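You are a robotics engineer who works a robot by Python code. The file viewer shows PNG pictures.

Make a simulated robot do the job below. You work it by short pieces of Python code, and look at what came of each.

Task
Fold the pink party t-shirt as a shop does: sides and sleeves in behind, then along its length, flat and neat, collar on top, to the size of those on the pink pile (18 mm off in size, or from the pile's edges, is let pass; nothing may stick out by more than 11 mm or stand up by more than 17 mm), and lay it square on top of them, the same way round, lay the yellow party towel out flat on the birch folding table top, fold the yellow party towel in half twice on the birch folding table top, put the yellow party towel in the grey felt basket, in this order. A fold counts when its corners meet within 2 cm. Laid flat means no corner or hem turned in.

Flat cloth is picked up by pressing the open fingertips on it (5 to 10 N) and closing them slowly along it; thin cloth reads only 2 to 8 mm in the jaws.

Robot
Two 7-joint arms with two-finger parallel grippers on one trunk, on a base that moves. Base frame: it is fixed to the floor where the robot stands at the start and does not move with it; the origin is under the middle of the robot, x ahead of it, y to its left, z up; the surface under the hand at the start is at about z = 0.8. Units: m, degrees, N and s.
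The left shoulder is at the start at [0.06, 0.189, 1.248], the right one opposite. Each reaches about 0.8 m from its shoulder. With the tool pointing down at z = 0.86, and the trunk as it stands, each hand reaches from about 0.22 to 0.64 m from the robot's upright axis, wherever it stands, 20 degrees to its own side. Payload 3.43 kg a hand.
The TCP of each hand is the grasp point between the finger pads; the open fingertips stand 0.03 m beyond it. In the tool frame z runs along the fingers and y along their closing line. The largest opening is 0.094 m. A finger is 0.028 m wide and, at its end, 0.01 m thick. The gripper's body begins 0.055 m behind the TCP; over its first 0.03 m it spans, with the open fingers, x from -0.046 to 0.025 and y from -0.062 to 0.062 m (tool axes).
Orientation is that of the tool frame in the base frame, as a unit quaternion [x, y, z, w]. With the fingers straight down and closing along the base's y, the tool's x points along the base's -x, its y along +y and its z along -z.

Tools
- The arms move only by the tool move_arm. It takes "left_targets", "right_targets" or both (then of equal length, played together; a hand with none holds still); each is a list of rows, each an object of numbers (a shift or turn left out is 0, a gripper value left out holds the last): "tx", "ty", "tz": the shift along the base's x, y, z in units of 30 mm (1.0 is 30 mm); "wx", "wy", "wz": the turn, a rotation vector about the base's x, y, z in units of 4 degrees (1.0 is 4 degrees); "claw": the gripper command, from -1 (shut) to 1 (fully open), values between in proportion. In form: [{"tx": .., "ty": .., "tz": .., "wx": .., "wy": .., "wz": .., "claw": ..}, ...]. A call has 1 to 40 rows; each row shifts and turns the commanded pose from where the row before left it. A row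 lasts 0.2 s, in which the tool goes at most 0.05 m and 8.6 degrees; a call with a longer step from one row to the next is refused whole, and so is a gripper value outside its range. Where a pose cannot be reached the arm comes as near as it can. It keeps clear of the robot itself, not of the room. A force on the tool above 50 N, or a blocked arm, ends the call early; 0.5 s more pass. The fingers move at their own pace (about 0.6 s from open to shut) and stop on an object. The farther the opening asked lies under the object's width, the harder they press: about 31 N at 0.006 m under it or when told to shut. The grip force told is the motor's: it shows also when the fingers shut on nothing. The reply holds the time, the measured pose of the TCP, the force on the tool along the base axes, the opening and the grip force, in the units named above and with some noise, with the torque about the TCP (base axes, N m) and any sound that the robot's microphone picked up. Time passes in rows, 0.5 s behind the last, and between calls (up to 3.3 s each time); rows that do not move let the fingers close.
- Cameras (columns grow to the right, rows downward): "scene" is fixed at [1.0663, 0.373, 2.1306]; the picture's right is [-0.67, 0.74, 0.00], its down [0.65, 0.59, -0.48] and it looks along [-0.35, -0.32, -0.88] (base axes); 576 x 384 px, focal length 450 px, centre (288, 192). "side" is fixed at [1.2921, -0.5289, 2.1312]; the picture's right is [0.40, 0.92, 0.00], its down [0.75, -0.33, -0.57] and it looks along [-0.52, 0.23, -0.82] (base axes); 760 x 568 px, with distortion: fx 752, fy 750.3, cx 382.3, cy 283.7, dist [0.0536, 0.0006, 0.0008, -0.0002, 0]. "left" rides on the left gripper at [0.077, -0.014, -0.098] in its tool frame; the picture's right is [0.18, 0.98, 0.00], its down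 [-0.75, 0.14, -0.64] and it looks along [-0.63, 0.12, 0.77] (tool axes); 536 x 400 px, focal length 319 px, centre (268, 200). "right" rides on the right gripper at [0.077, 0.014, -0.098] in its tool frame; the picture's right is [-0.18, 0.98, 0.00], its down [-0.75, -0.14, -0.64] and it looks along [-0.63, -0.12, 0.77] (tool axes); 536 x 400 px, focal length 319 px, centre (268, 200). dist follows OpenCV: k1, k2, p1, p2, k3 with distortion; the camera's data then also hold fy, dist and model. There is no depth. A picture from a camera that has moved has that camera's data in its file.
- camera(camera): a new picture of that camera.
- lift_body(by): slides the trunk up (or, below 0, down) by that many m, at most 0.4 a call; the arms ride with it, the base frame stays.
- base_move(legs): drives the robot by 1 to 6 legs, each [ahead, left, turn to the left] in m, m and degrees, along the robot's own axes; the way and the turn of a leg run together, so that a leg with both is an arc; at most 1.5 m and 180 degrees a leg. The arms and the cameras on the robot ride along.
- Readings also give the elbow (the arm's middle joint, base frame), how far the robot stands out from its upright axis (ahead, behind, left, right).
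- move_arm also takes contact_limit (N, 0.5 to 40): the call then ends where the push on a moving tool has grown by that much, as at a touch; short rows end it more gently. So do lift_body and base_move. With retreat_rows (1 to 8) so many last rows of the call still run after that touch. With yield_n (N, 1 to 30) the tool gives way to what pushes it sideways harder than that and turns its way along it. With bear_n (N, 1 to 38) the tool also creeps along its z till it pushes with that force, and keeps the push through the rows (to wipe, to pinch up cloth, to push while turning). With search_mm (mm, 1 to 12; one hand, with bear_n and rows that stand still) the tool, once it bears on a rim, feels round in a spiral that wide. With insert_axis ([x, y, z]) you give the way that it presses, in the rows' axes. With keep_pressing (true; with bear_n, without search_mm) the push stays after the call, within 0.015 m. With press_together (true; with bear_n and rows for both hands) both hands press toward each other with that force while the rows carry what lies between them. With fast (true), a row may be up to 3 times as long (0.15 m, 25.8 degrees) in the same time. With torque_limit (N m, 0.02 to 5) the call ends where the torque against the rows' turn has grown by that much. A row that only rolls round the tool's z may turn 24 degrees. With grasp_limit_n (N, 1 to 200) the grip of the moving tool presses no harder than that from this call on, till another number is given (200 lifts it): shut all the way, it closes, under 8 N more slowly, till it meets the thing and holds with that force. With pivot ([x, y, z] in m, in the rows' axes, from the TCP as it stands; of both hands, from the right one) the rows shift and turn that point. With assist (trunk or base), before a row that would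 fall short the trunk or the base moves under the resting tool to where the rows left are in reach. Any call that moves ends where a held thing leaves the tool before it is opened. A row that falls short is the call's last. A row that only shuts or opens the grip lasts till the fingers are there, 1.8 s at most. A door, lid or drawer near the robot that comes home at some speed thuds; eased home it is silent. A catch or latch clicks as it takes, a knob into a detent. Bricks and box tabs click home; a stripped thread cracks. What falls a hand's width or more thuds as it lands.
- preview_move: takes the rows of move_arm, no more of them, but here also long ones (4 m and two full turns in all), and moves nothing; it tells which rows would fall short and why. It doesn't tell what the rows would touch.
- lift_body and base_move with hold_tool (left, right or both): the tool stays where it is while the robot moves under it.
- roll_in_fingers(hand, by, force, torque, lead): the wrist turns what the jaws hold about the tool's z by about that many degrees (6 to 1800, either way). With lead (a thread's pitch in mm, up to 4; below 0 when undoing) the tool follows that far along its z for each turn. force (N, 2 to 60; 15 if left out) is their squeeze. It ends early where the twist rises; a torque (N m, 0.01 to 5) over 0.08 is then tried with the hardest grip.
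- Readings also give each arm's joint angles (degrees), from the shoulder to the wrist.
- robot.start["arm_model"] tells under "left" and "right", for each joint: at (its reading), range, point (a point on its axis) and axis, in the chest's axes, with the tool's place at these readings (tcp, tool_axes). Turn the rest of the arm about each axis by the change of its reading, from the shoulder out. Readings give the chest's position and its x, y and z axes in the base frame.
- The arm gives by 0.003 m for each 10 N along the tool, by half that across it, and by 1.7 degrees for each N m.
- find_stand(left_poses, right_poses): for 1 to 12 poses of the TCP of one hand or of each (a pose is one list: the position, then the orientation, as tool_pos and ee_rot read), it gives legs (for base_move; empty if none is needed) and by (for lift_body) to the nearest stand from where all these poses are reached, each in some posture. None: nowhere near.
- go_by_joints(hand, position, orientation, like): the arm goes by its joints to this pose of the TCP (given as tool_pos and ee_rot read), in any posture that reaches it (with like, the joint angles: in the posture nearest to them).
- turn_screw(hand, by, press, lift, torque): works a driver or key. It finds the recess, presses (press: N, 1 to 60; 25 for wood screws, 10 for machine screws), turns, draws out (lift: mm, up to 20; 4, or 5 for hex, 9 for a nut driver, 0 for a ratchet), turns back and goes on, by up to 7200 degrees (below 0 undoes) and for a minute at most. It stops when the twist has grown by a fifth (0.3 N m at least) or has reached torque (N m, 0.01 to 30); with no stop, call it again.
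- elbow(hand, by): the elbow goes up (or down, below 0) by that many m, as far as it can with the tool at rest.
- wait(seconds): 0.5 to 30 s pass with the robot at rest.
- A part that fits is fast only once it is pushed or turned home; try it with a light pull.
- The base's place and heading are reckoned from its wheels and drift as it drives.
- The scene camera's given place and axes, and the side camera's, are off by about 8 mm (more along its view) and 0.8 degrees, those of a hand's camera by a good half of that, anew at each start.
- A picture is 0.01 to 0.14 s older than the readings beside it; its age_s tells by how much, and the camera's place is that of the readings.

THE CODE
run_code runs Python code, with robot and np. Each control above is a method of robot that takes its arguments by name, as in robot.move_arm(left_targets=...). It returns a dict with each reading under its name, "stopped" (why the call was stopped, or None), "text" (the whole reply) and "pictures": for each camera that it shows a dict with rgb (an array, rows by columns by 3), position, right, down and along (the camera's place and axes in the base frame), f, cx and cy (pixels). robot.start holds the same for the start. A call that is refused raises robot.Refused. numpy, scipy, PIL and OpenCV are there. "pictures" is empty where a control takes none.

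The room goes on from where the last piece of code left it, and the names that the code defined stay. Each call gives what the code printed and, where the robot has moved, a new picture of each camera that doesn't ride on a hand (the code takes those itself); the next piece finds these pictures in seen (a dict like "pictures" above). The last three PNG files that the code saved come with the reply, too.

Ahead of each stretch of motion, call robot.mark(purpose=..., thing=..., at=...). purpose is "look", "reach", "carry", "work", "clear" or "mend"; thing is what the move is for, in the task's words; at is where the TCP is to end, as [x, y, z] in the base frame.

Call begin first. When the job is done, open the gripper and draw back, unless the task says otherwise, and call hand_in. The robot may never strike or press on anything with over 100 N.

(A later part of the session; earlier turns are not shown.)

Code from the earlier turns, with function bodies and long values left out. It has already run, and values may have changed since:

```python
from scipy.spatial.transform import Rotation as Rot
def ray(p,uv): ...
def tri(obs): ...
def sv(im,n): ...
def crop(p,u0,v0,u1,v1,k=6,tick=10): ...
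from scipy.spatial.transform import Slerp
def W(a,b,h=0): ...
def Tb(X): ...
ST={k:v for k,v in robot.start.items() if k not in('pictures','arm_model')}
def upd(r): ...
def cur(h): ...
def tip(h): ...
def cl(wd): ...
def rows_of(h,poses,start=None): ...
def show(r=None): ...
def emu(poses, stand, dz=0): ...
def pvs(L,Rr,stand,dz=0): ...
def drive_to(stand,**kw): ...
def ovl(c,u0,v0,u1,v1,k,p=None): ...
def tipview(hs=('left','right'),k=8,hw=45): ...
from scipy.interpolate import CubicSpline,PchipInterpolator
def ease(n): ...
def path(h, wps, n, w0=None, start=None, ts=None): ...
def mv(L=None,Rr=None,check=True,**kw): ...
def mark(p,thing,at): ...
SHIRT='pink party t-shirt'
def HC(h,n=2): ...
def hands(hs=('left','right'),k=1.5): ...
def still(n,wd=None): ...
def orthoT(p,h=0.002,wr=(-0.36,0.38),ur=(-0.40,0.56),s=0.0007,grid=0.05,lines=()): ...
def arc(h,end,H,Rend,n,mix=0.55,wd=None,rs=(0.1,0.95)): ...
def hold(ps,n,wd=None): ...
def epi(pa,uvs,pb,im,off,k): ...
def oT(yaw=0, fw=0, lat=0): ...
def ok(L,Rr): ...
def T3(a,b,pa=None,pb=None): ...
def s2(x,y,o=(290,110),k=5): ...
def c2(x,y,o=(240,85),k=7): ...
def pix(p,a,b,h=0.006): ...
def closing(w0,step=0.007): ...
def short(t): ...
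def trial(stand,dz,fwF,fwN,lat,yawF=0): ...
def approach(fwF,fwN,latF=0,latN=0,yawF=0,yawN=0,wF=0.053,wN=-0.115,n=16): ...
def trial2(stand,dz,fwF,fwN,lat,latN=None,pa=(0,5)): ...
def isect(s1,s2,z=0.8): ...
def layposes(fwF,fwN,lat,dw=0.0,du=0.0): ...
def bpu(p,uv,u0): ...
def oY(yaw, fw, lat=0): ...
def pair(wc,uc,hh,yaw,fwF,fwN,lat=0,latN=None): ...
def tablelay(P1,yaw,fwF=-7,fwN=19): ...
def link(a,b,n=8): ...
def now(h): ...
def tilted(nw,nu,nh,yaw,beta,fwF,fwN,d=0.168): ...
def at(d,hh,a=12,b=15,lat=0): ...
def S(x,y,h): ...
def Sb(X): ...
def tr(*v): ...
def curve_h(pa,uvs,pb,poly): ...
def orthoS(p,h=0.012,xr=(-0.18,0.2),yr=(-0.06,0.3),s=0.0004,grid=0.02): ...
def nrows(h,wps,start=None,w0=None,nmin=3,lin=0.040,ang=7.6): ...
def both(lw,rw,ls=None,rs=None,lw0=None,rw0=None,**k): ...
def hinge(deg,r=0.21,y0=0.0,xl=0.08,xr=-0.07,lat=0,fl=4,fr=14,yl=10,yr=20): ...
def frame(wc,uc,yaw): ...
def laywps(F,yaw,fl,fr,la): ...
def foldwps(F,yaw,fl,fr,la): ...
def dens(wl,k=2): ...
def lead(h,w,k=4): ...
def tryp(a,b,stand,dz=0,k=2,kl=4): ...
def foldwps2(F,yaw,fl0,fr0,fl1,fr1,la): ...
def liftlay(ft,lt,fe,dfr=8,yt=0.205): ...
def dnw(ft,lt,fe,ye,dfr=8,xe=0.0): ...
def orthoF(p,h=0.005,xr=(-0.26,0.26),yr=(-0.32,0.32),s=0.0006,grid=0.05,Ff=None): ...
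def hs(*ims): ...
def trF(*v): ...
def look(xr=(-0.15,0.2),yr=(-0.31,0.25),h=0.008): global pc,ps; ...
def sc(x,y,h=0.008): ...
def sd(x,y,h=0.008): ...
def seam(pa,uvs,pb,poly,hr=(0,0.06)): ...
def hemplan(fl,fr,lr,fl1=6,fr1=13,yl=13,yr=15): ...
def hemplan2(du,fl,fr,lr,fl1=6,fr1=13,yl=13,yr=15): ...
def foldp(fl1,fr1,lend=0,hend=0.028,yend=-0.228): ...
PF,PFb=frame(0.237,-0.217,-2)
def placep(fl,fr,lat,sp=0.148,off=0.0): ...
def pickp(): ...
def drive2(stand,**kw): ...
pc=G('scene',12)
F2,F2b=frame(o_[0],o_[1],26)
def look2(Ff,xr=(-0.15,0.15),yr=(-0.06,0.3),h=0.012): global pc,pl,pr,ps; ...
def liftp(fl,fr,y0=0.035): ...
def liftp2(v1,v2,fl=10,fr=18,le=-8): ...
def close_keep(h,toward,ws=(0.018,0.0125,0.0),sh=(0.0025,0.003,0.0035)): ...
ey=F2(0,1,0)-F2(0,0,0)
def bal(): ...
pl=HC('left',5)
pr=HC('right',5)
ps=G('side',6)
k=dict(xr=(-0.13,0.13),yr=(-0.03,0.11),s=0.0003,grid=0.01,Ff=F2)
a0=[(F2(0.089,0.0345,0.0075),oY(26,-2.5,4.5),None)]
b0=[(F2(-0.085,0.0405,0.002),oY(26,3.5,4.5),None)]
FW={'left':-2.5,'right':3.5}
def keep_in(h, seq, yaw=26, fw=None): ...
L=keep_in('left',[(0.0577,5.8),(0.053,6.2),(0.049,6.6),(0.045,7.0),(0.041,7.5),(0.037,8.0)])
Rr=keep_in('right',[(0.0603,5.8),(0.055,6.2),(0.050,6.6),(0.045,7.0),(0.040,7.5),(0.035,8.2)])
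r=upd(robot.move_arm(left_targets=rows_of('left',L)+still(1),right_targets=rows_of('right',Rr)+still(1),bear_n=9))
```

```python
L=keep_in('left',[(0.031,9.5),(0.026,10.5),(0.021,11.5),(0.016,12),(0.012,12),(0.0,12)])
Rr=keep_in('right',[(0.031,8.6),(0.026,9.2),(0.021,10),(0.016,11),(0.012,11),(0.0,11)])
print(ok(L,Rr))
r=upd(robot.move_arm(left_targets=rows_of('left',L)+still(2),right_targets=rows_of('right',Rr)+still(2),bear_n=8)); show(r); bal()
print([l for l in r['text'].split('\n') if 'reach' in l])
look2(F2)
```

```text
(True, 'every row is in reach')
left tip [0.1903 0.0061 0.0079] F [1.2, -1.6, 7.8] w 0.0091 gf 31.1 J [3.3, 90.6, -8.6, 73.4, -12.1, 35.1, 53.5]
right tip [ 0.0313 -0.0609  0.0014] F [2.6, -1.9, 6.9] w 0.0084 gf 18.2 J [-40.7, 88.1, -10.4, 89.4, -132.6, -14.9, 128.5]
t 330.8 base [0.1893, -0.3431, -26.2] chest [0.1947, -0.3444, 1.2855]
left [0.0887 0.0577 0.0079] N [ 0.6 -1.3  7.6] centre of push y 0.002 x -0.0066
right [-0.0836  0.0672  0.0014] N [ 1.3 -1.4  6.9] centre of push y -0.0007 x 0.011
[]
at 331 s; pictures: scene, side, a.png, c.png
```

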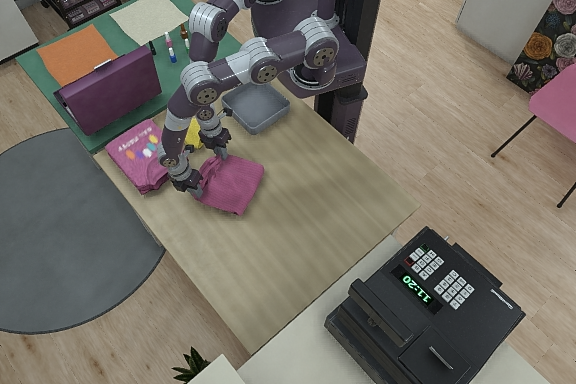

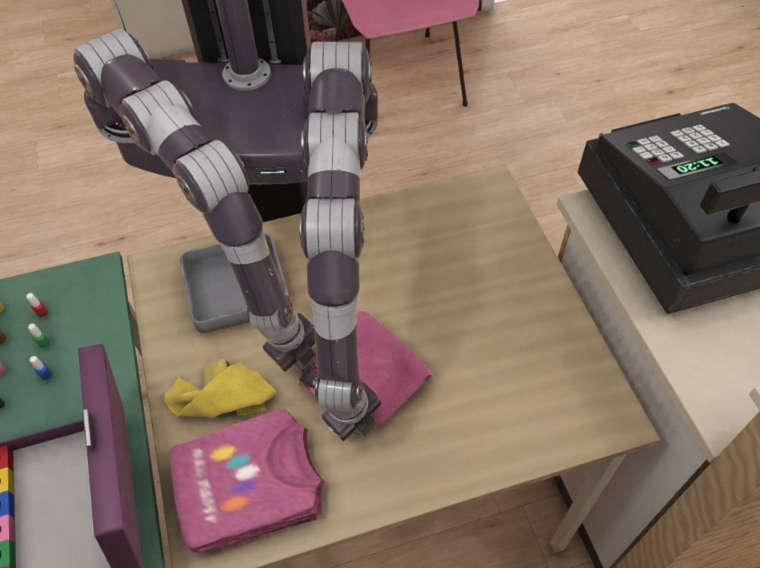

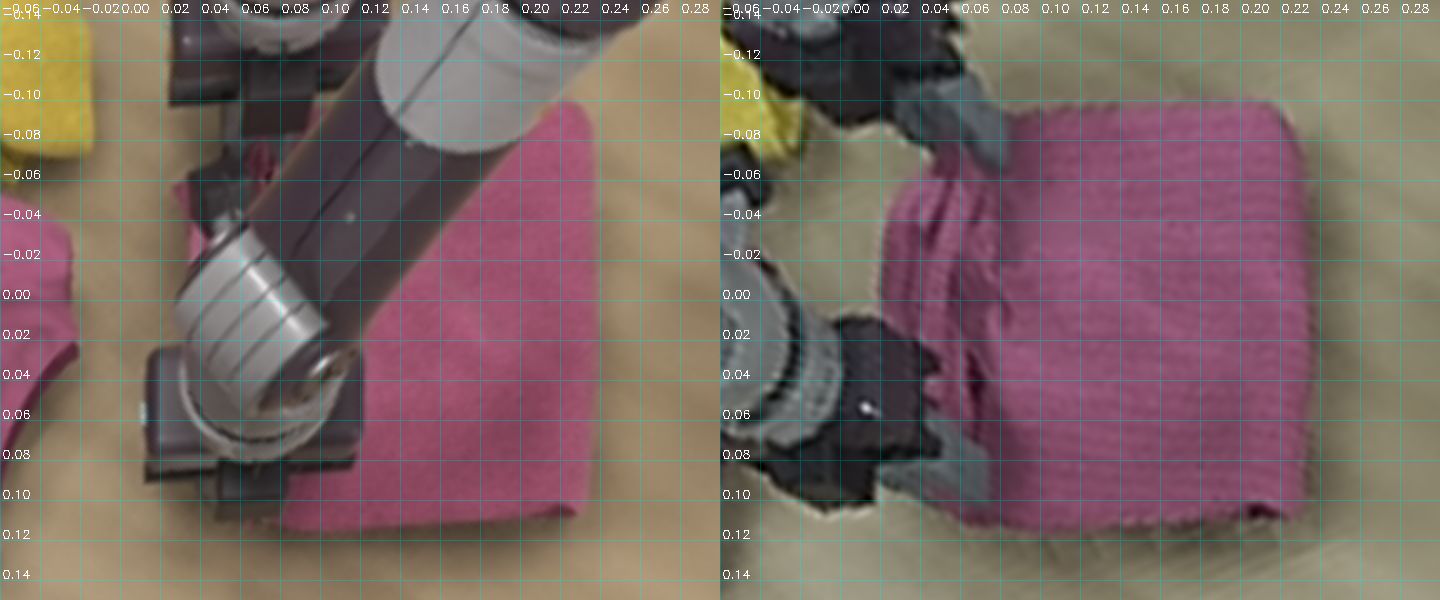

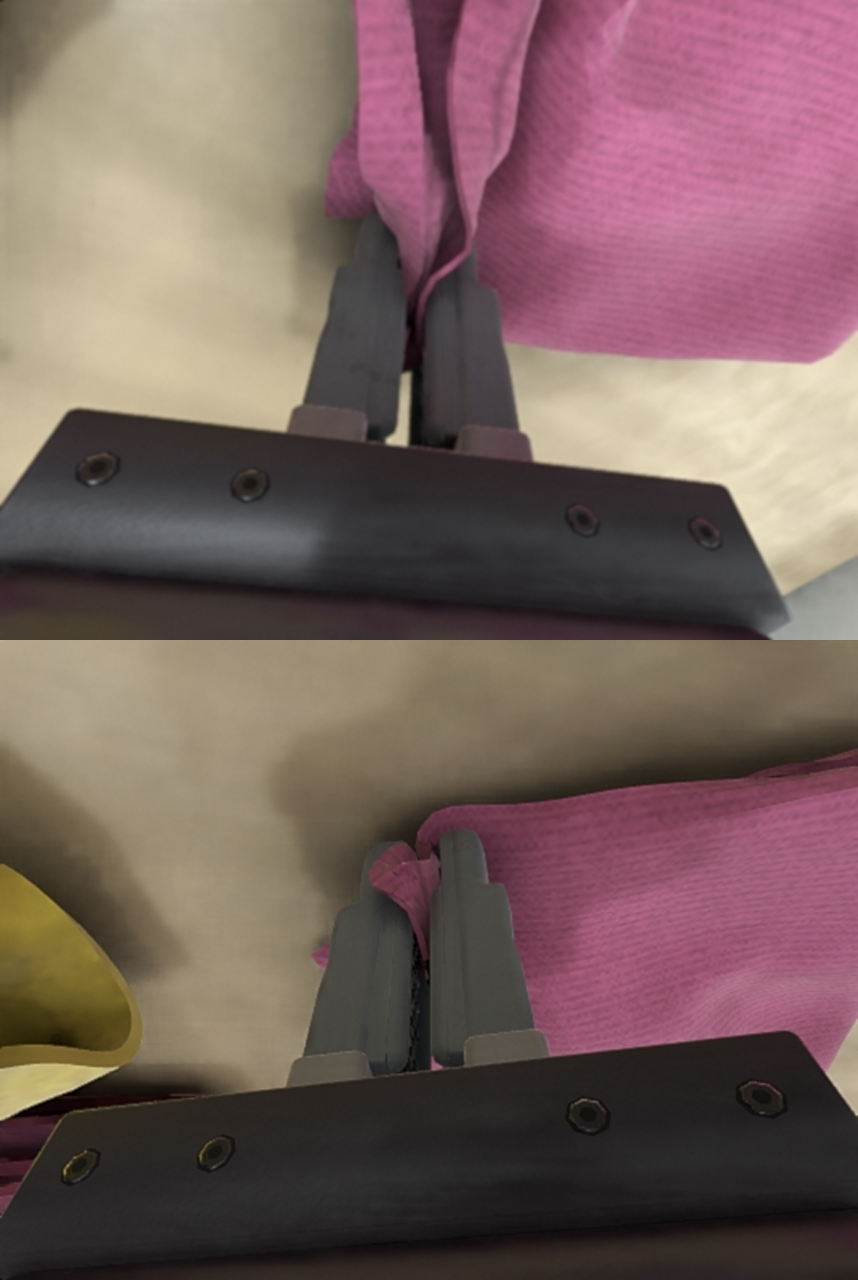

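```python
SP=0.1725
def lift3(fl,fr,le):
    P=[(0.006,0.04),(0.028,0.10),(0.045,0.17),(0.03,0.235),(-0.01,0.265)]
    RO=[oY(26,11,11),oY(25,17,6),oY(23,fr,-2),oY(20,fr,le*0.5),oY(16,fr,le*0.8)]
    LO=[oY(26,-1,10),oY(25,2,6),oY(23,fl*0.4,0),oY(20,fl*0.7,le*0.5),oY(16,fl*0.9,le*0.8)]
    dh=[0.001,0.004,0.007,0.009,0.009]; dy=[0.009,0.006,0.002,0,0]
    return [(F2(0.0887,0.058+y,h+0.003+d),R,0.0) for (y,h),R,d in zip(P,LO,dh)],[(F2(0.0887-SP,0.058+y+e,h-0.002),R,0.0) for (y,h),R,e in zip(P,RO,dy)]
def place3(fl,fr,l0,l1,off=0.0):
    P=[(-0.03,0.275,l0),(-0.105,0.255,l0),(-0.115,0.225,l0),(-0.075,0.205,l0),(-0.02,0.16,(l0+l1)/2),(0.02,0.115,l1),(0.04,0.085,l1)]
    dh=[0.009,0.009,0.009,0.008,0.005,0.002,0]; dy=[0,0,0,0.003,0.007,0.009,0.009]
    return [(PF(off+SP/2,y+e,h+0.003+d),oY(-2,fl,l),None) for (y,h,l),d,e in zip(P,dh,dy)],[(PF(off-SP/2,y,h-0.002),oY(-2,fr,l),None) for y,h,l in P]
for fl,fr,l0,l1 in [(20,22,-20,-25),(14,18,-25,-30),(10,16,-30,-35),(6,14,-35,-40),(2,10,-40,-45),(10,10,-30,-35)]:
    a,b=lift3(fl,max(fr,16),l0*0.6); c,d=place3(fl,fr,l0,l1)
    A=link((tip('left'),cur('left')[1]),a[0],2)+dens(a+c,3)[1:]; B=link((tip('right'),cur('right')[1]),b[0],2)+dens(b+d,3)[1:]
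    o,t=ok(A,B); print(fl,fr,l0,l1,len(A),o,t[:420].replace('\n',' | '))
```

```text
20 22 -20 -25 35 True every row is in reach
14 18 -25 -30 35 False left hand would fall short: row 23 (row 23: joint 6 at its end (1 is at the shoulder); short by 0.01 m and 0.0 degrees; another posture of the arm reaches the last pose; with assist the robot looks for a place from which the rows are in reach)
10 16 -30 -35 35 False left hand would fall short: row 20, 21, 22, 23 (row 20: joint 6 at its end (1 is at the shoulder); short by 0.005 m and 0.0 degrees; another posture of the arm reaches the last pose; with assist the robot looks for a place from which the rows are in reach)
6 14 -35 -40 35 False left hand would fall short: row 19, 20, 21, 22, 23, 24, 25 (row 19: joint 6 at its end (1 is at the shoulder); short by 0.006 m and 0.0 degrees; another posture of the arm reaches the last pose; with assist the robot looks for a place from which the rows are in reach)
2 10 -40 -45 35 False left hand would fall short: row 17, 18, 19, 20, 21, 22, 23, 24, 25, 26, 27, 28, 29, 30, 31, 32, 33, 34, 35 (row 17: joint 6 at its end (1 is at the shoulder); short by 0.018 m and 2.0 degrees; the last pose is in reach with the trunk moved by -0.05 m; with assist the robot looks for a place from which the rows are in reach)
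10 10 -30 -35 35 False left hand would fall short: row 20, 21, 22, 23 (row 20: joint 6 at its end (1 is at the shoulder); short by 0.005 m and 0.0 degrees; another posture of the arm reaches the last pose; with assist the robot looks for a place from which the rows are in reach)
at 331 s; pictures: scene, side
```

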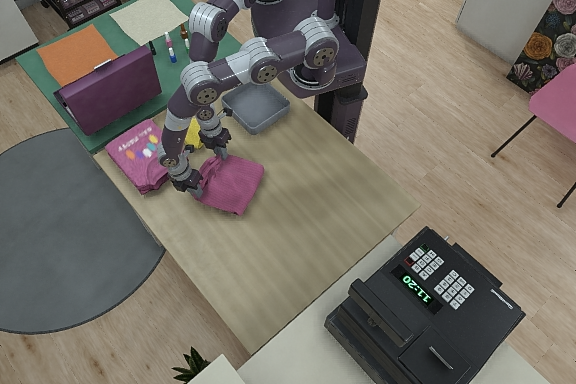

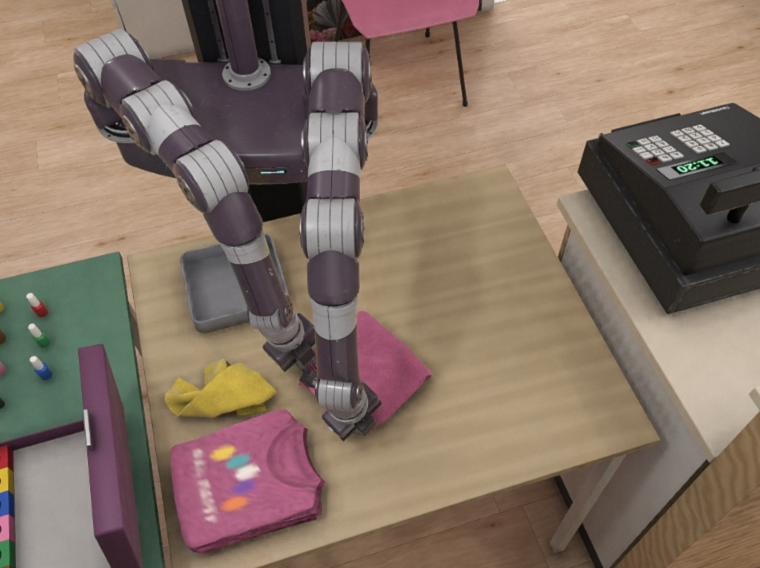

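```python
a=[(F2(0.0887,0.064,0.044),oY(26,1,10),0.0),(F2(0.088,0.086,0.107),oY(25,6,6),0.0)]
b=[(F2(-0.0833,0.073,0.038),oY(26,11,11),0.0),(F2(-0.0825,0.092,0.098),oY(25,16,6),0.0)]
L,Rr=both(a,b,lw0=0.0,rw0=0.0,lin=0.022,ang=4)
mark('carry',SHIRT,PF(0,0.04,0.085))
print(len(L)); mv(L,Rr)
look2(F2)
```

```text
7
left tip [0.1768 0.0326 0.1034] F [0.6, -0.1, 0.0] w 0.0088 gf 30.6 J [5.3, 64.9, -1.3, 101.9, -32.5, 16.1, 71.4]
right tip [ 0.0204 -0.038   0.0952] F [1.0, -0.4, 0.2] w 0.0083 gf 17.7 J [-47.0, 52.7, 23.7, 95.0, -37.5, -9.2, 39.9]
t 332.9 base [0.1893, -0.3431, -26.2] chest [0.1956, -0.3436, 1.2855]
at 333 s; pictures: scene, side, a.png, c.png
```

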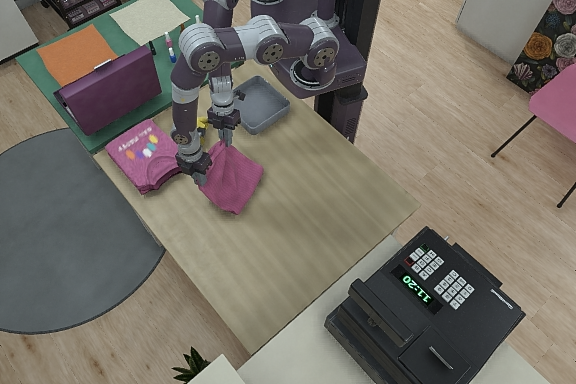

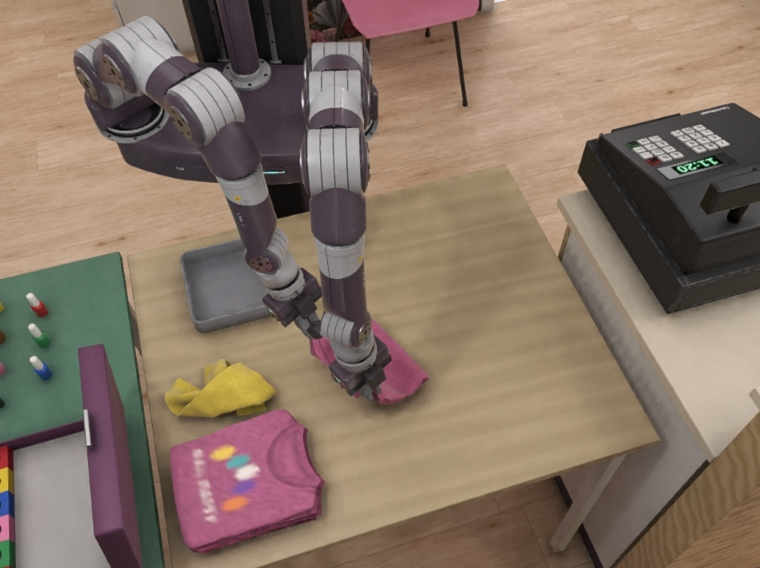

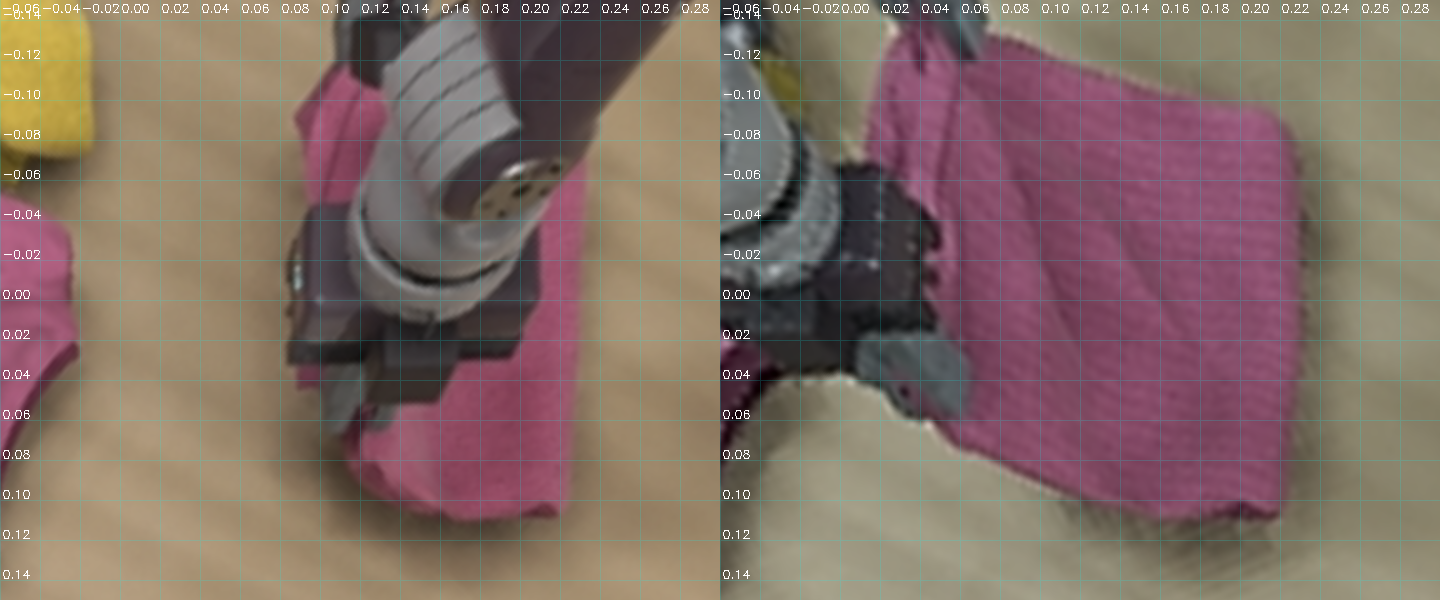

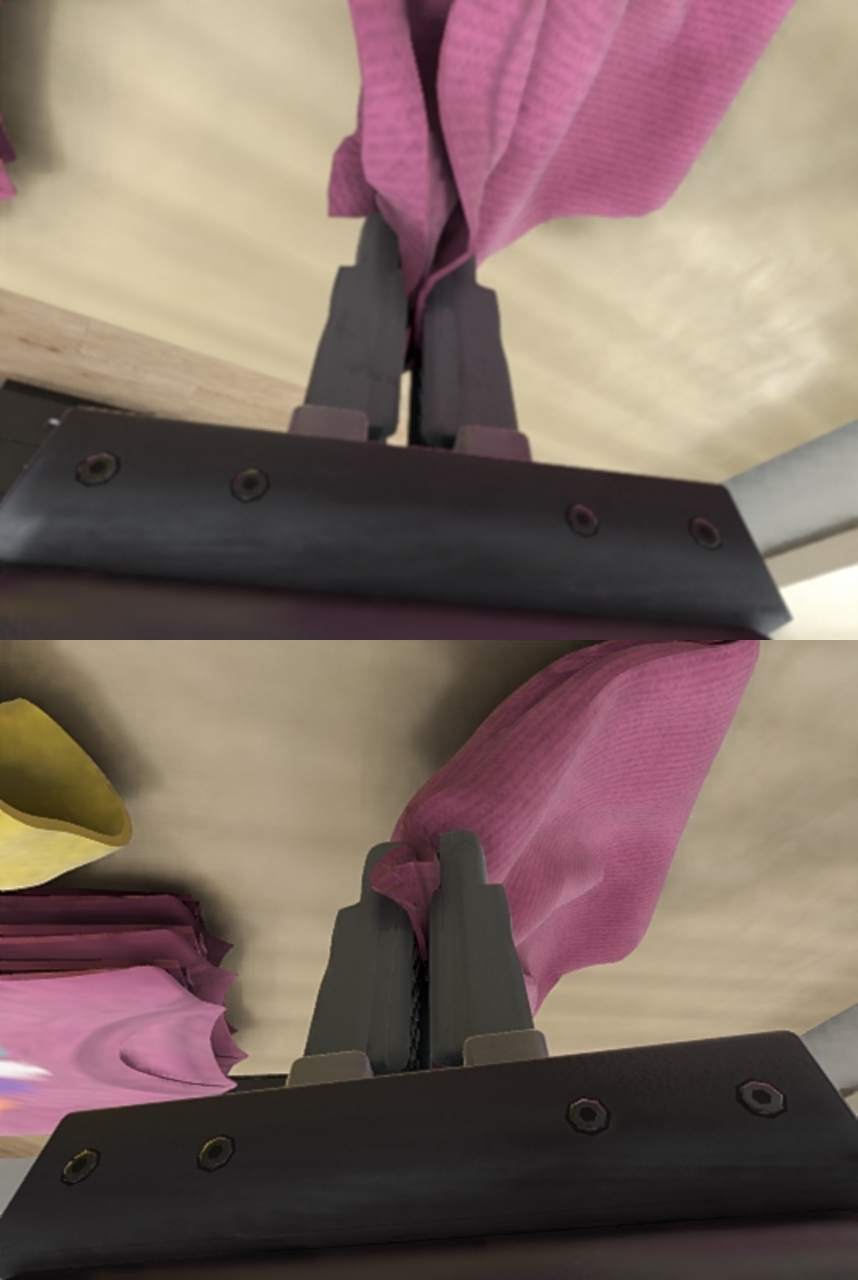

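```python
def lift4(fl,fr,le):
    P=[(0.042,0.17),(0.025,0.235),(-0.02,0.268)]
    RO=[oY(23,17,-2),oY(20,fr+1,le*0.5),oY(16,fr,le*0.8)]
    LO=[oY(23,8,0),oY(20,fl*0.8,le*0.5),oY(16,fl*0.9,le*0.8)]
    dh=[0.007,0.009,0.009]; dy=[0.002,0,0]
    return [(F2(0.088,0.058+y,h+0.003+d),R,0.0) for (y,h),R,d in zip(P,LO,dh)],[(F2(0.088-0.171,0.058+y+e,h-0.002),R,0.0) for (y,h),R,e in zip(P,RO,dy)]
def place4(fl0,fl1,fr0,fr1,l0,l1,off=0.0,sp=SP):
    P=[(-0.03,0.275,0),(-0.105,0.26,0),(-0.115,0.225,0),(-0.075,0.205,0.15),(-0.02,0.16,0.5),(0.02,0.115,0.85),(0.04,0.085,1)]
    dh=[0.009,0.009,0.009,0.008,0.005,0.002,0]; dy=[0,0,0,0.003,0.007,0.009,0.009]
    return [(PF(off+sp/2,y+e,h+0.003+d),oY(-2,fl0+(fl1-fl0)*s,l0+(l1-l0)*s),0.0) for (y,h,s),d,e in zip(P,dh,dy)],[(PF(off-sp/2,y,h-0.002),oY(-2,fr0+(fr1-fr0)*s,l0+(l1-l0)*s),0.0) for y,h,s in P]
for arg in [(14,6,16,10,-32,-38),(12,4,14,8,-36,-40),(10,4,12,6,-40,-42),(16,6,16,8,-28,-38),(14,2,14,4,-32,-45)]:
    a,b=lift4(arg[0],max(arg[2],15),arg[4]*0.6); c,d=place4(*arg)
    A=link((tip('left'),cur('left')[1]),a[0],2)+dens(a+c,3)[1:]; B=link((tip('right'),cur('right')[1]),b[0],2)+dens(b+d,3)[1:]
    o,t=ok(A,B); print(arg,len(A),o,t[:420].replace('\n',' | '))
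```

```text
(14, 6, 16, 10, -32, -38) 29 True every row is in reach
(12, 4, 14, 8, -36, -40) 29 True every row is in reach
(10, 4, 12, 6, -40, -42) 29 True every row is in reach
(16, 6, 16, 8, -28, -38) 29 True every row is in reach
(14, 2, 14, 4, -32, -45) 29 False left hand would fall short: row 27, 28, 29 (row 27: joint 6 at its end (1 is at the shoulder); short by 0.007 m and 1.0 degrees; the last pose is in reach with the trunk moved by -0.05 m; with assist the robot looks for a place from which the rows are in reach) | right hand would fall short: row 29 (row 29: the arm is stretched; short by 0.008 m and 1.0 degrees; the last pose is in reach with the trunk moved by -0.45 m
at 333 s; pictures: scene, side
```

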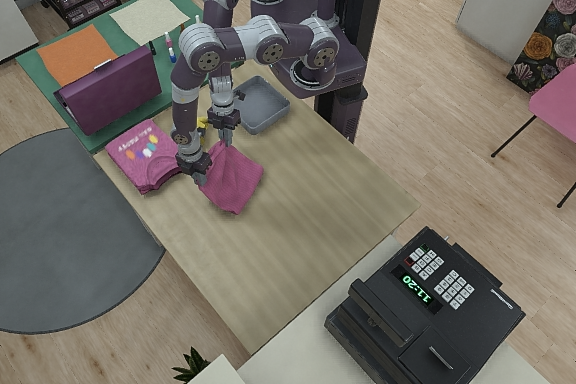

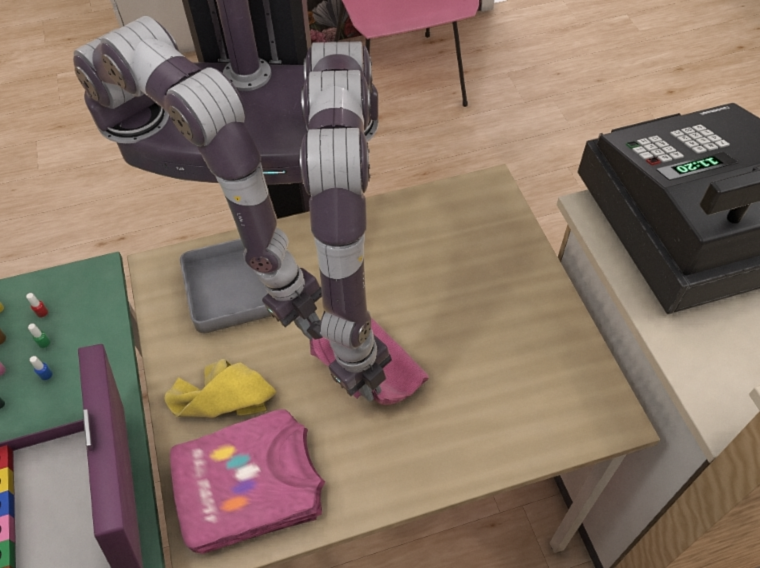

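```python
pile_ps,pile_pc=ps,pc
arg=(12,4,14,8,-36,-40)
a,b=lift4(arg[0],15,arg[4]*0.6); c,d=place4(*arg)
c1=[(PF(SP/2,0.03,0.29),oY(3,12,-30),0.0),(PF(SP/2,-0.085,0.277),oY(-2,12,-36),0.0)]
d1=[(PF(-SP/2+0.001,0.012,0.276),oY(3,14,-30),0.0),(PF(-SP/2,-0.085,0.263),oY(-2,14,-36),0.0)]
# both hands ride on one bar, so the spacing stays the same all the way
def bar(mids,yaws,dhs,sps,n):
    M=np.array(mids); dd=np.linalg.norm(np.diff(M,axis=0),axis=1); s=np.r_[0,np.cumsum(dd)]/dd.sum(); e=np.clip(ease(n),0,1)
    f=PchipInterpolator(s,np.c_[M,yaws,dhs,sps]); return s,e,f(e)
def barpath(keys,n):
    # keys: (mid, bar yaw, left-minus-right height, spacing, RL, RR); starts at the present pose
    l,r_=tip('left'),tip('right'); dl=Tb(l)-Tb(r_)
    K=[((l+r_)/2,np.degrees(np.arctan2(dl[1],dl[0])),dl[2],np.hypot(dl[0],dl[1]),cur('left')[1],cur('right')[1])]+list(keys)
    s,e,V=bar([k_[0] for k_ in K],[k_[1] for k_ in K],[k_[2] for k_ in K],[k_[3] for k_ in K],n)
    sl=Slerp(s,Rot.concatenate([k_[4] for k_ in K])); sr=Slerp(s,Rot.concatenate([k_[5] for k_ in K])); L=[];Rr=[]
    for t,v in zip(e,V):
        dv=(W(np.cos(np.radians(v[3])),np.sin(np.radians(v[3])),0)-W(0,0,0))*v[5]/2+np.array([0,0,v[4]/2])
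        L.append((v[:3]+dv,sl(t),None)); Rr.append((v[:3]-dv,sr(t),None))
    return L,Rr
keys=[(F2(0.0025,0.101,0.175),23,0.012,0.1715,oY(23,8,0),oY(23,17,-2)),
      (F2(0.004,0.083,0.245),20,0.014,0.1715,oY(20,10,-11),oY(20,16,-11)),
      (F2(0.02,0.03,0.278),15,0.014,0.172,oY(15,11,-20),oY(15,15,-20)),
      (PF(-0.02,0.06,0.285),5,0.014,0.1725,oY(5,12,-29),oY(5,14,-29)),
      (PF(0,-0.085,0.27),-2,0.014,0.173,oY(-2,12,-36),oY(-2,14,-36))]
L,Rr=barpath(keys,24)
print(np.round([np.linalg.norm(p[0]-q[0]) for p,q in zip(L[1:],L[:-1])],3)); print(ok(L,Rr))
for p in L[::3]: print(np.round(Tb(p[0]),3),end=' ')
mv(L,Rr)
look2(PF,xr=(-0.15,0.15),yr=(-0.18,0.18),h=0.055)
```

```text
[0.012 0.014 0.017 0.019 0.022 0.026 0.026 0.024 0.032 0.031 0.031 0.033
 0.032 0.029 0.027 0.025 0.024 0.022 0.02  0.018 0.015 0.013 0.01 ]
(True, 'every row is in reach')
[0.176 0.035 0.112] [0.173 0.041 0.155] [0.176 0.034 0.22 ] [ 0.208 -0.008  0.278] [ 0.269 -0.08   0.29 ] [ 0.306 -0.158  0.292] [ 0.314 -0.23   0.287] [ 0.319 -0.283  0.28 ] left tip [ 0.3202 -0.306   0.2768] F [-0.2, -0.3, 0.2] w 0.0084 gf 30.5 J [-8.0, 76.5, -12.9, 52.9, 40.8, 42.3, 0.5]
right tip [ 0.1486 -0.2989  0.2628] F [0.1, -0.1, 0.2] w 0.0078 gf 16.7 J [-31.7, 29.6, 48.8, 56.2, -51.5, 52.4, 48.4]
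t 338.6 base [0.1893, -0.3431, -26.2] chest [0.1959, -0.345, 1.2792]
at 339 s; pictures: scene, side, a.png, c.png
```

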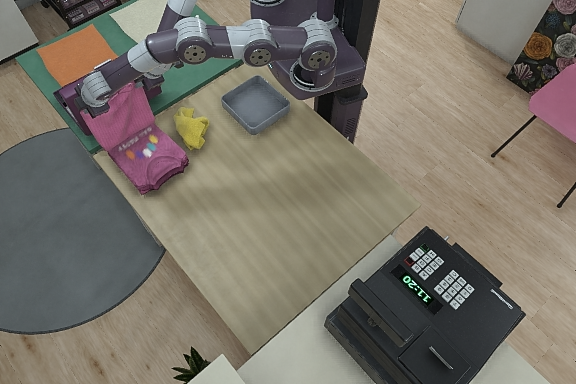

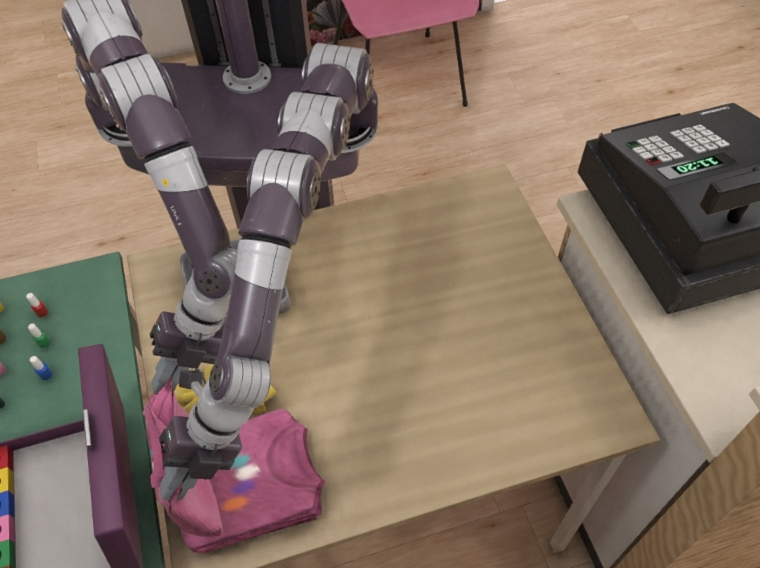

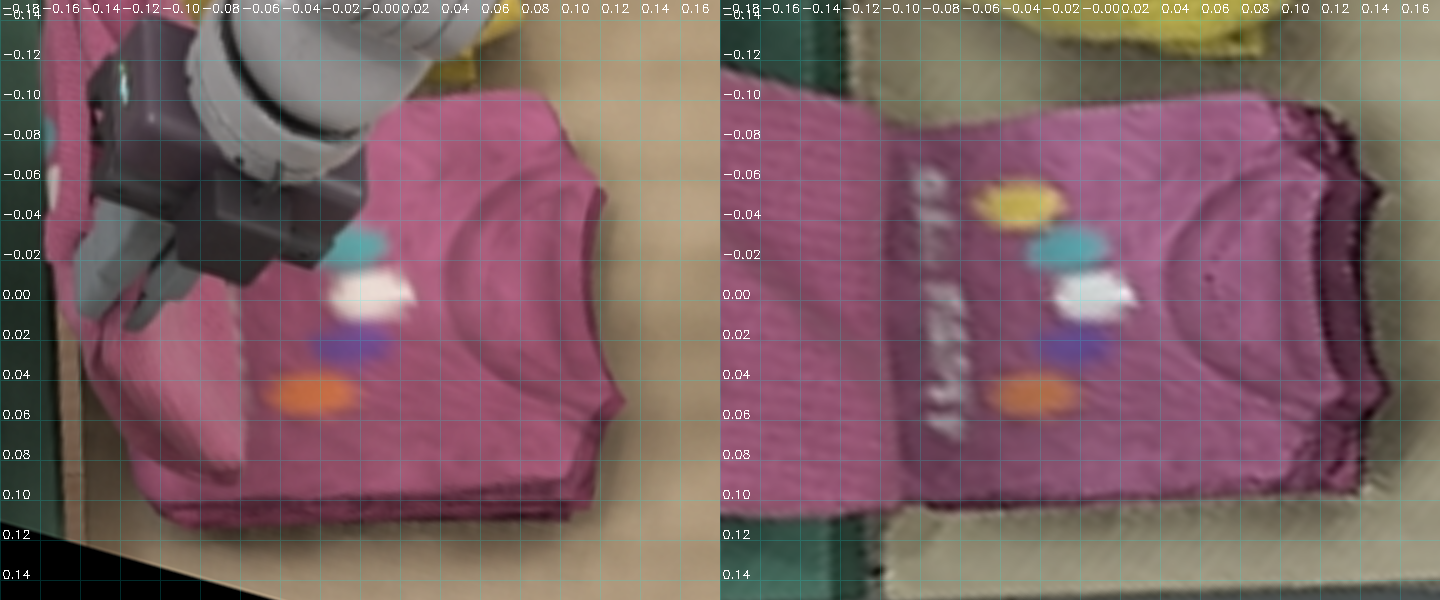

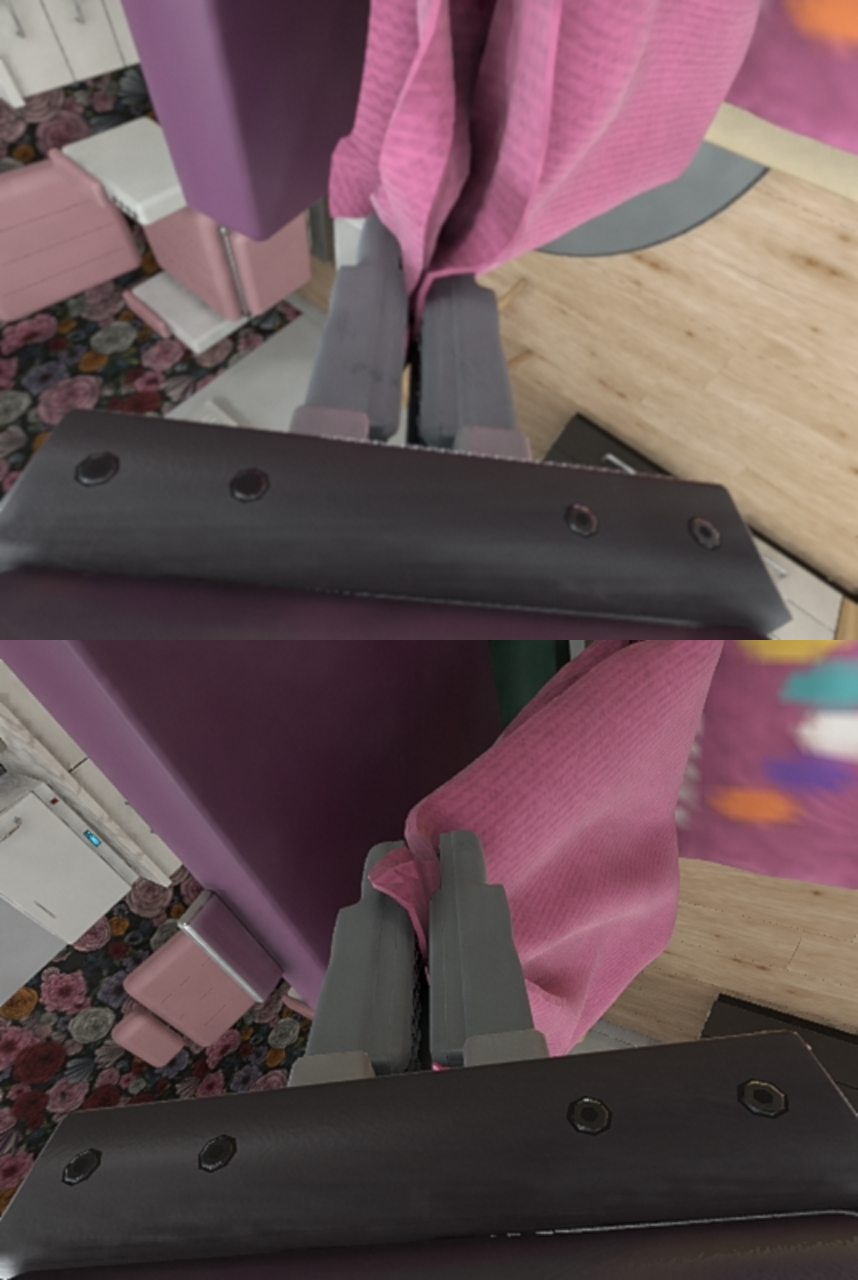

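```python
sv(hs(crop(ps,135,370,275,560,5),crop(pc,75,75,200,200,7)),'a.png')
sv(hs(crop(pl,200,0,536,200,2),crop(pr,200,0,536,260,2)),'b.png')
k2=dict(xr=(-0.14,0.14),yr=(-0.16,0.16),s=0.0005,grid=0.02,Ff=PF)
sv(hs(orthoF(pile_ps,0.055,**k2),orthoF(pile_pc,0.055,**k2)),'c.png')
```

```text
at 339 s; pictures: a.png, b.png, c.png
```

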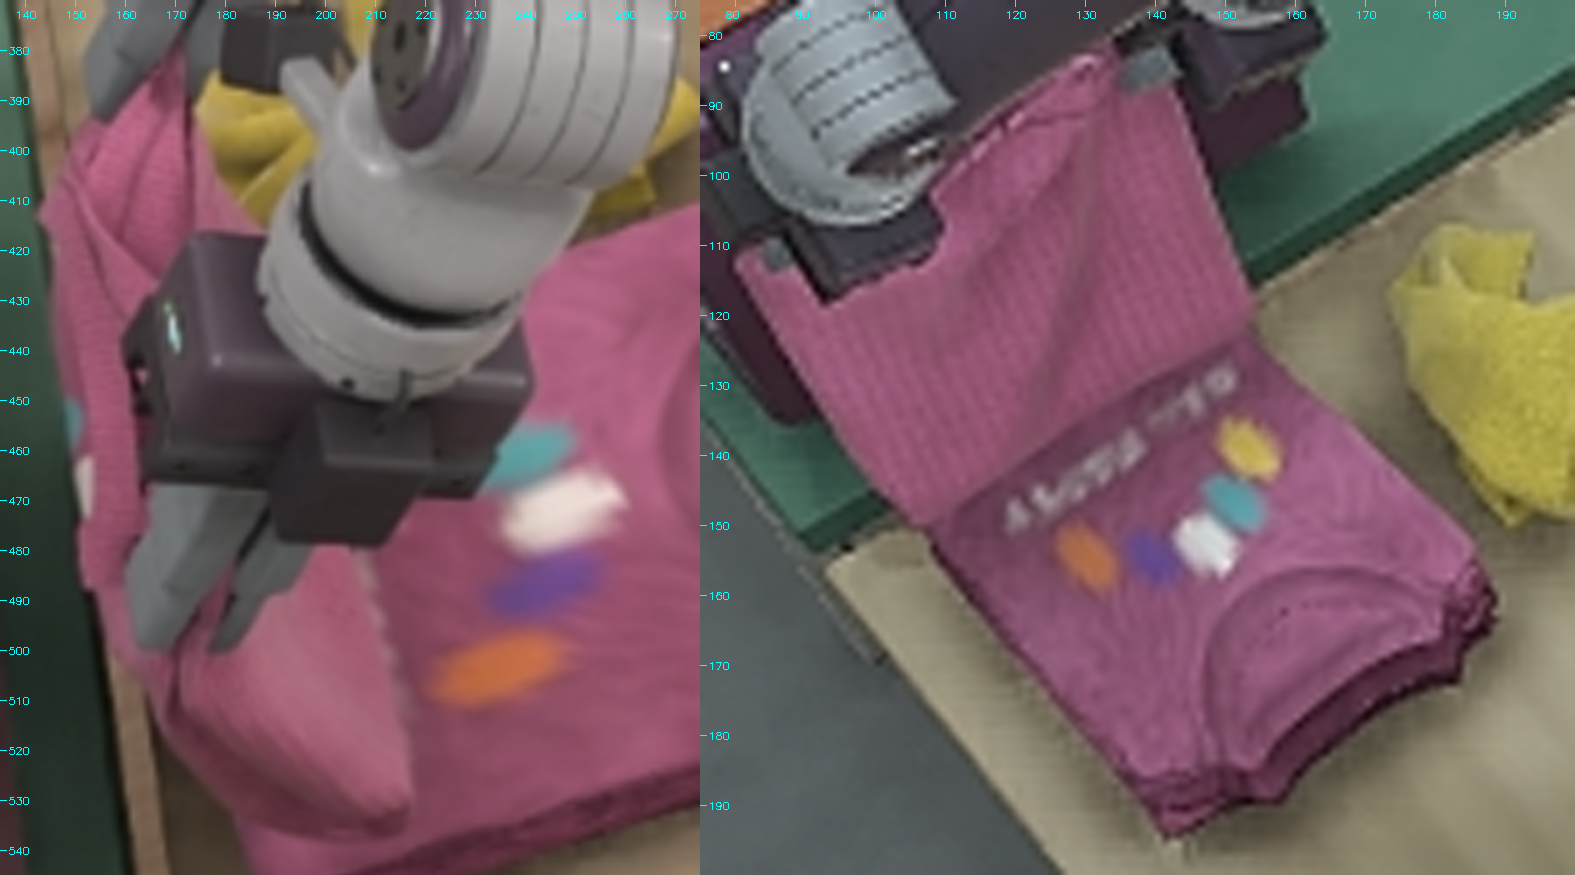

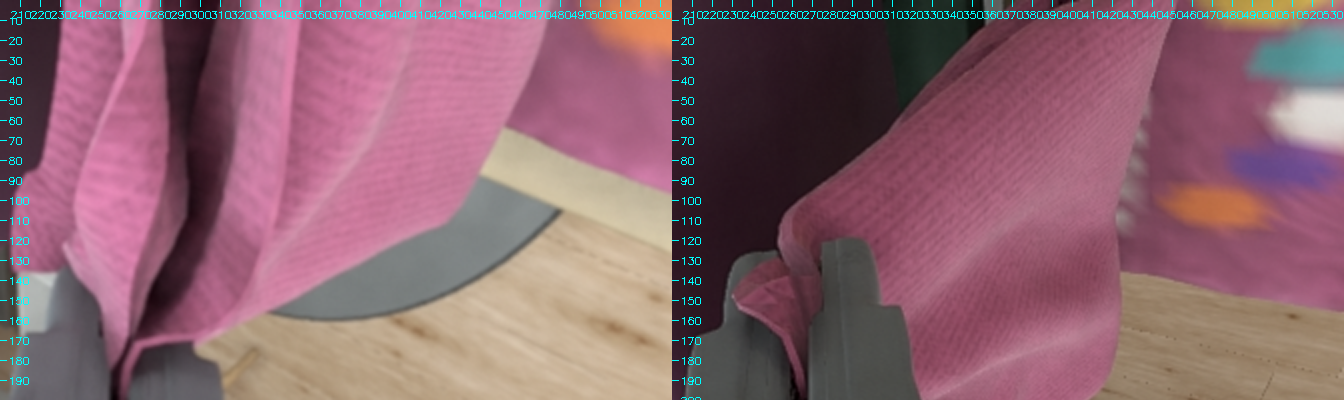

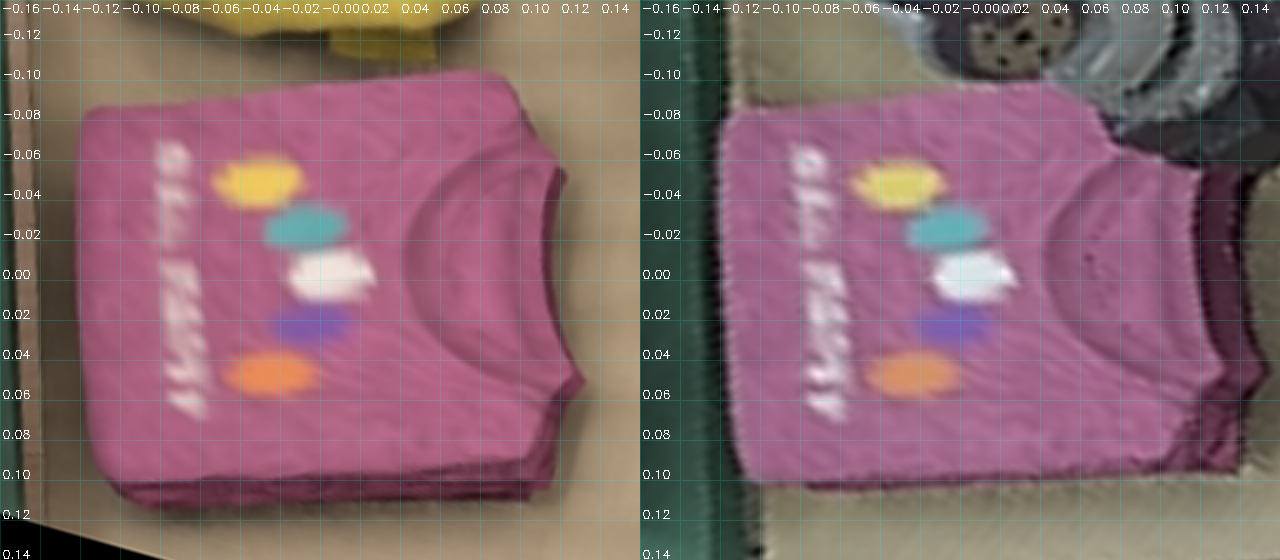

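```python
X,e=tri([(ps,(214,534)),(pc,(106.5,150))]); print(np.round(PFb(X),4),e)
X,e=tri([(ps,(214,534)),(pc,(106.5,150)),(pl,(427,109))]); print(np.round(PFb(X),4),e)
def onplane(p,uv,y,Fb_=PFb):
    t,v=ray(p,uv); a=Fb_(t); b=Fb_(t+v[0]); s=(y-a[1])/(b[1]-a[1]); return np.round(a+s*(b-a),4)
for y in (-0.08,-0.09,-0.10):
    print(y,[onplane(pc,uv,y) for uv in [(106.5,150),(118,141),(135,131),(153.5,122),(153,115),(143,87),(80,112),(95,142)]])
# lower edge as seen by the right hand camera (silhouette)
for uv in [(447,15),(433,55),(421,105),(423,150),(417,190)]:
    print(uv,[onplane(pr,uv,y) for y in (-0.08,-0.09)])
print(PFb(tip('left')),PFb(tip('right')))
```

```text
[ 0.1026 -0.0584  0.0954] [0.0011, 0.0011]
[ 0.1082 -0.0485  0.1135] [0.0076, 0.0059, 0.0057]
-0.08 [array([ 0.102 , -0.08  ,  0.0687]), array([ 0.0545, -0.08  ,  0.0792]), array([-0.0116, -0.08  ,  0.0803]), array([-0.0829, -0.08  ,  0.073 ]), array([-0.0905, -0.08  ,  0.1057]), array([-0.0945, -0.08  ,  0.2433]), array([ 0.11  , -0.08  ,  0.2759]), array([ 0.1197, -0.08  ,  0.1308])]
-0.09 [array([ 0.1013, -0.09  ,  0.0567]), array([ 0.0533, -0.09  ,  0.0673]), array([-0.0133, -0.09  ,  0.0684]), array([-0.0853, -0.09  ,  0.061 ]), array([-0.093 , -0.09  ,  0.0941]), array([-0.097 , -0.09  ,  0.2329]), array([ 0.1094, -0.09  ,  0.2659]), array([ 0.1192, -0.09  ,  0.1194])]
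-0.1 [array([ 0.1006, -0.1   ,  0.0447]), array([ 0.0522, -0.1   ,  0.0554]), array([-0.0151, -0.1   ,  0.0566]), array([-0.0877, -0.1   ,  0.0491]), array([-0.0955, -0.1   ,  0.0824]), array([-0.0996, -0.1   ,  0.2226]), array([ 0.1088, -0.1   ,  0.2559]), array([ 0.1186, -0.1   ,  0.108 ])]
(447, 15) [array([ 0.0145, -0.08  , -0.0424]), array([ 0.0426, -0.09  , -0.0951])]
(433, 55) [array([ 0.0399, -0.08  , -0.0103]), array([ 0.0716, -0.09  , -0.0585])]
(421, 105) [array([ 0.0946, -0.08  ,  0.0058]), array([ 0.1338, -0.09  , -0.0401])]
(423, 150) [array([ 0.2414, -0.08  , -0.062 ]), array([ 0.3012, -0.09  , -0.1174])]
(417, 190) [array([ 0.3809, -0.08  , -0.0843]), array([ 0.4602, -0.09  , -0.1429])]
[ 0.08626677 -0.08601844  0.27676514] [-0.08550897 -0.08497856  0.26279649]
at 339 s; pictures: none, as the robot has not moved
```

```python
def K(x,y,h,yaw,dh,fl,fr,lat,sp=0.173): return (PF(x,y,h),yaw,dh,sp,oY(yaw-1,fl,lat),oY(yaw-1,fr,lat))
for fl,lat in [(13,-36),(14,-36),(15,-36),(16,-36)]:
    keys=[K(0,-0.114,0.262,-0.5,0.012,fl,fl+2,lat),K(0,-0.122,0.240,0,0.011,fl,fl+2,lat),K(-0.001,-0.100,0.226,0.5,0.011,fl,fl+2,lat),K(-0.002,-0.062,0.198,1,0.010,fl-2,fl,lat)]
    L,Rr=barpath(keys,14); o,t=ok(L,Rr); print(fl,o,t[:200])
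    if o: break
mv(L,Rr)
look2(PF,xr=(-0.15,0.15),yr=(-0.18,0.18),h=0.065)
sv(hs(crop(ps,135,370,275,560,5),crop(pc,75,75,200,200,7)),'b.png')
```

```text
13 True every row is in reach
left tip [ 0.3195 -0.2767  0.2027] F [-0.2, -0.4, 0.6] w 0.0084 gf 30.0 J [-5.7, 79.1, -7.6, 55.2, 49.3, 35.9, -10.8]
right tip [ 0.1452 -0.2795  0.1932] F [0.3, -0.2, 0.6] w 0.0078 gf 17.4 J [-34.0, 39.5, 50.3, 50.9, -54.4, 49.6, 54.5]
t 342.5 base [0.1893, -0.3431, -26.2] chest [0.1959, -0.3447, 1.2792]
at 343 s; pictures: scene, side, a.png, c.png, b.png
```

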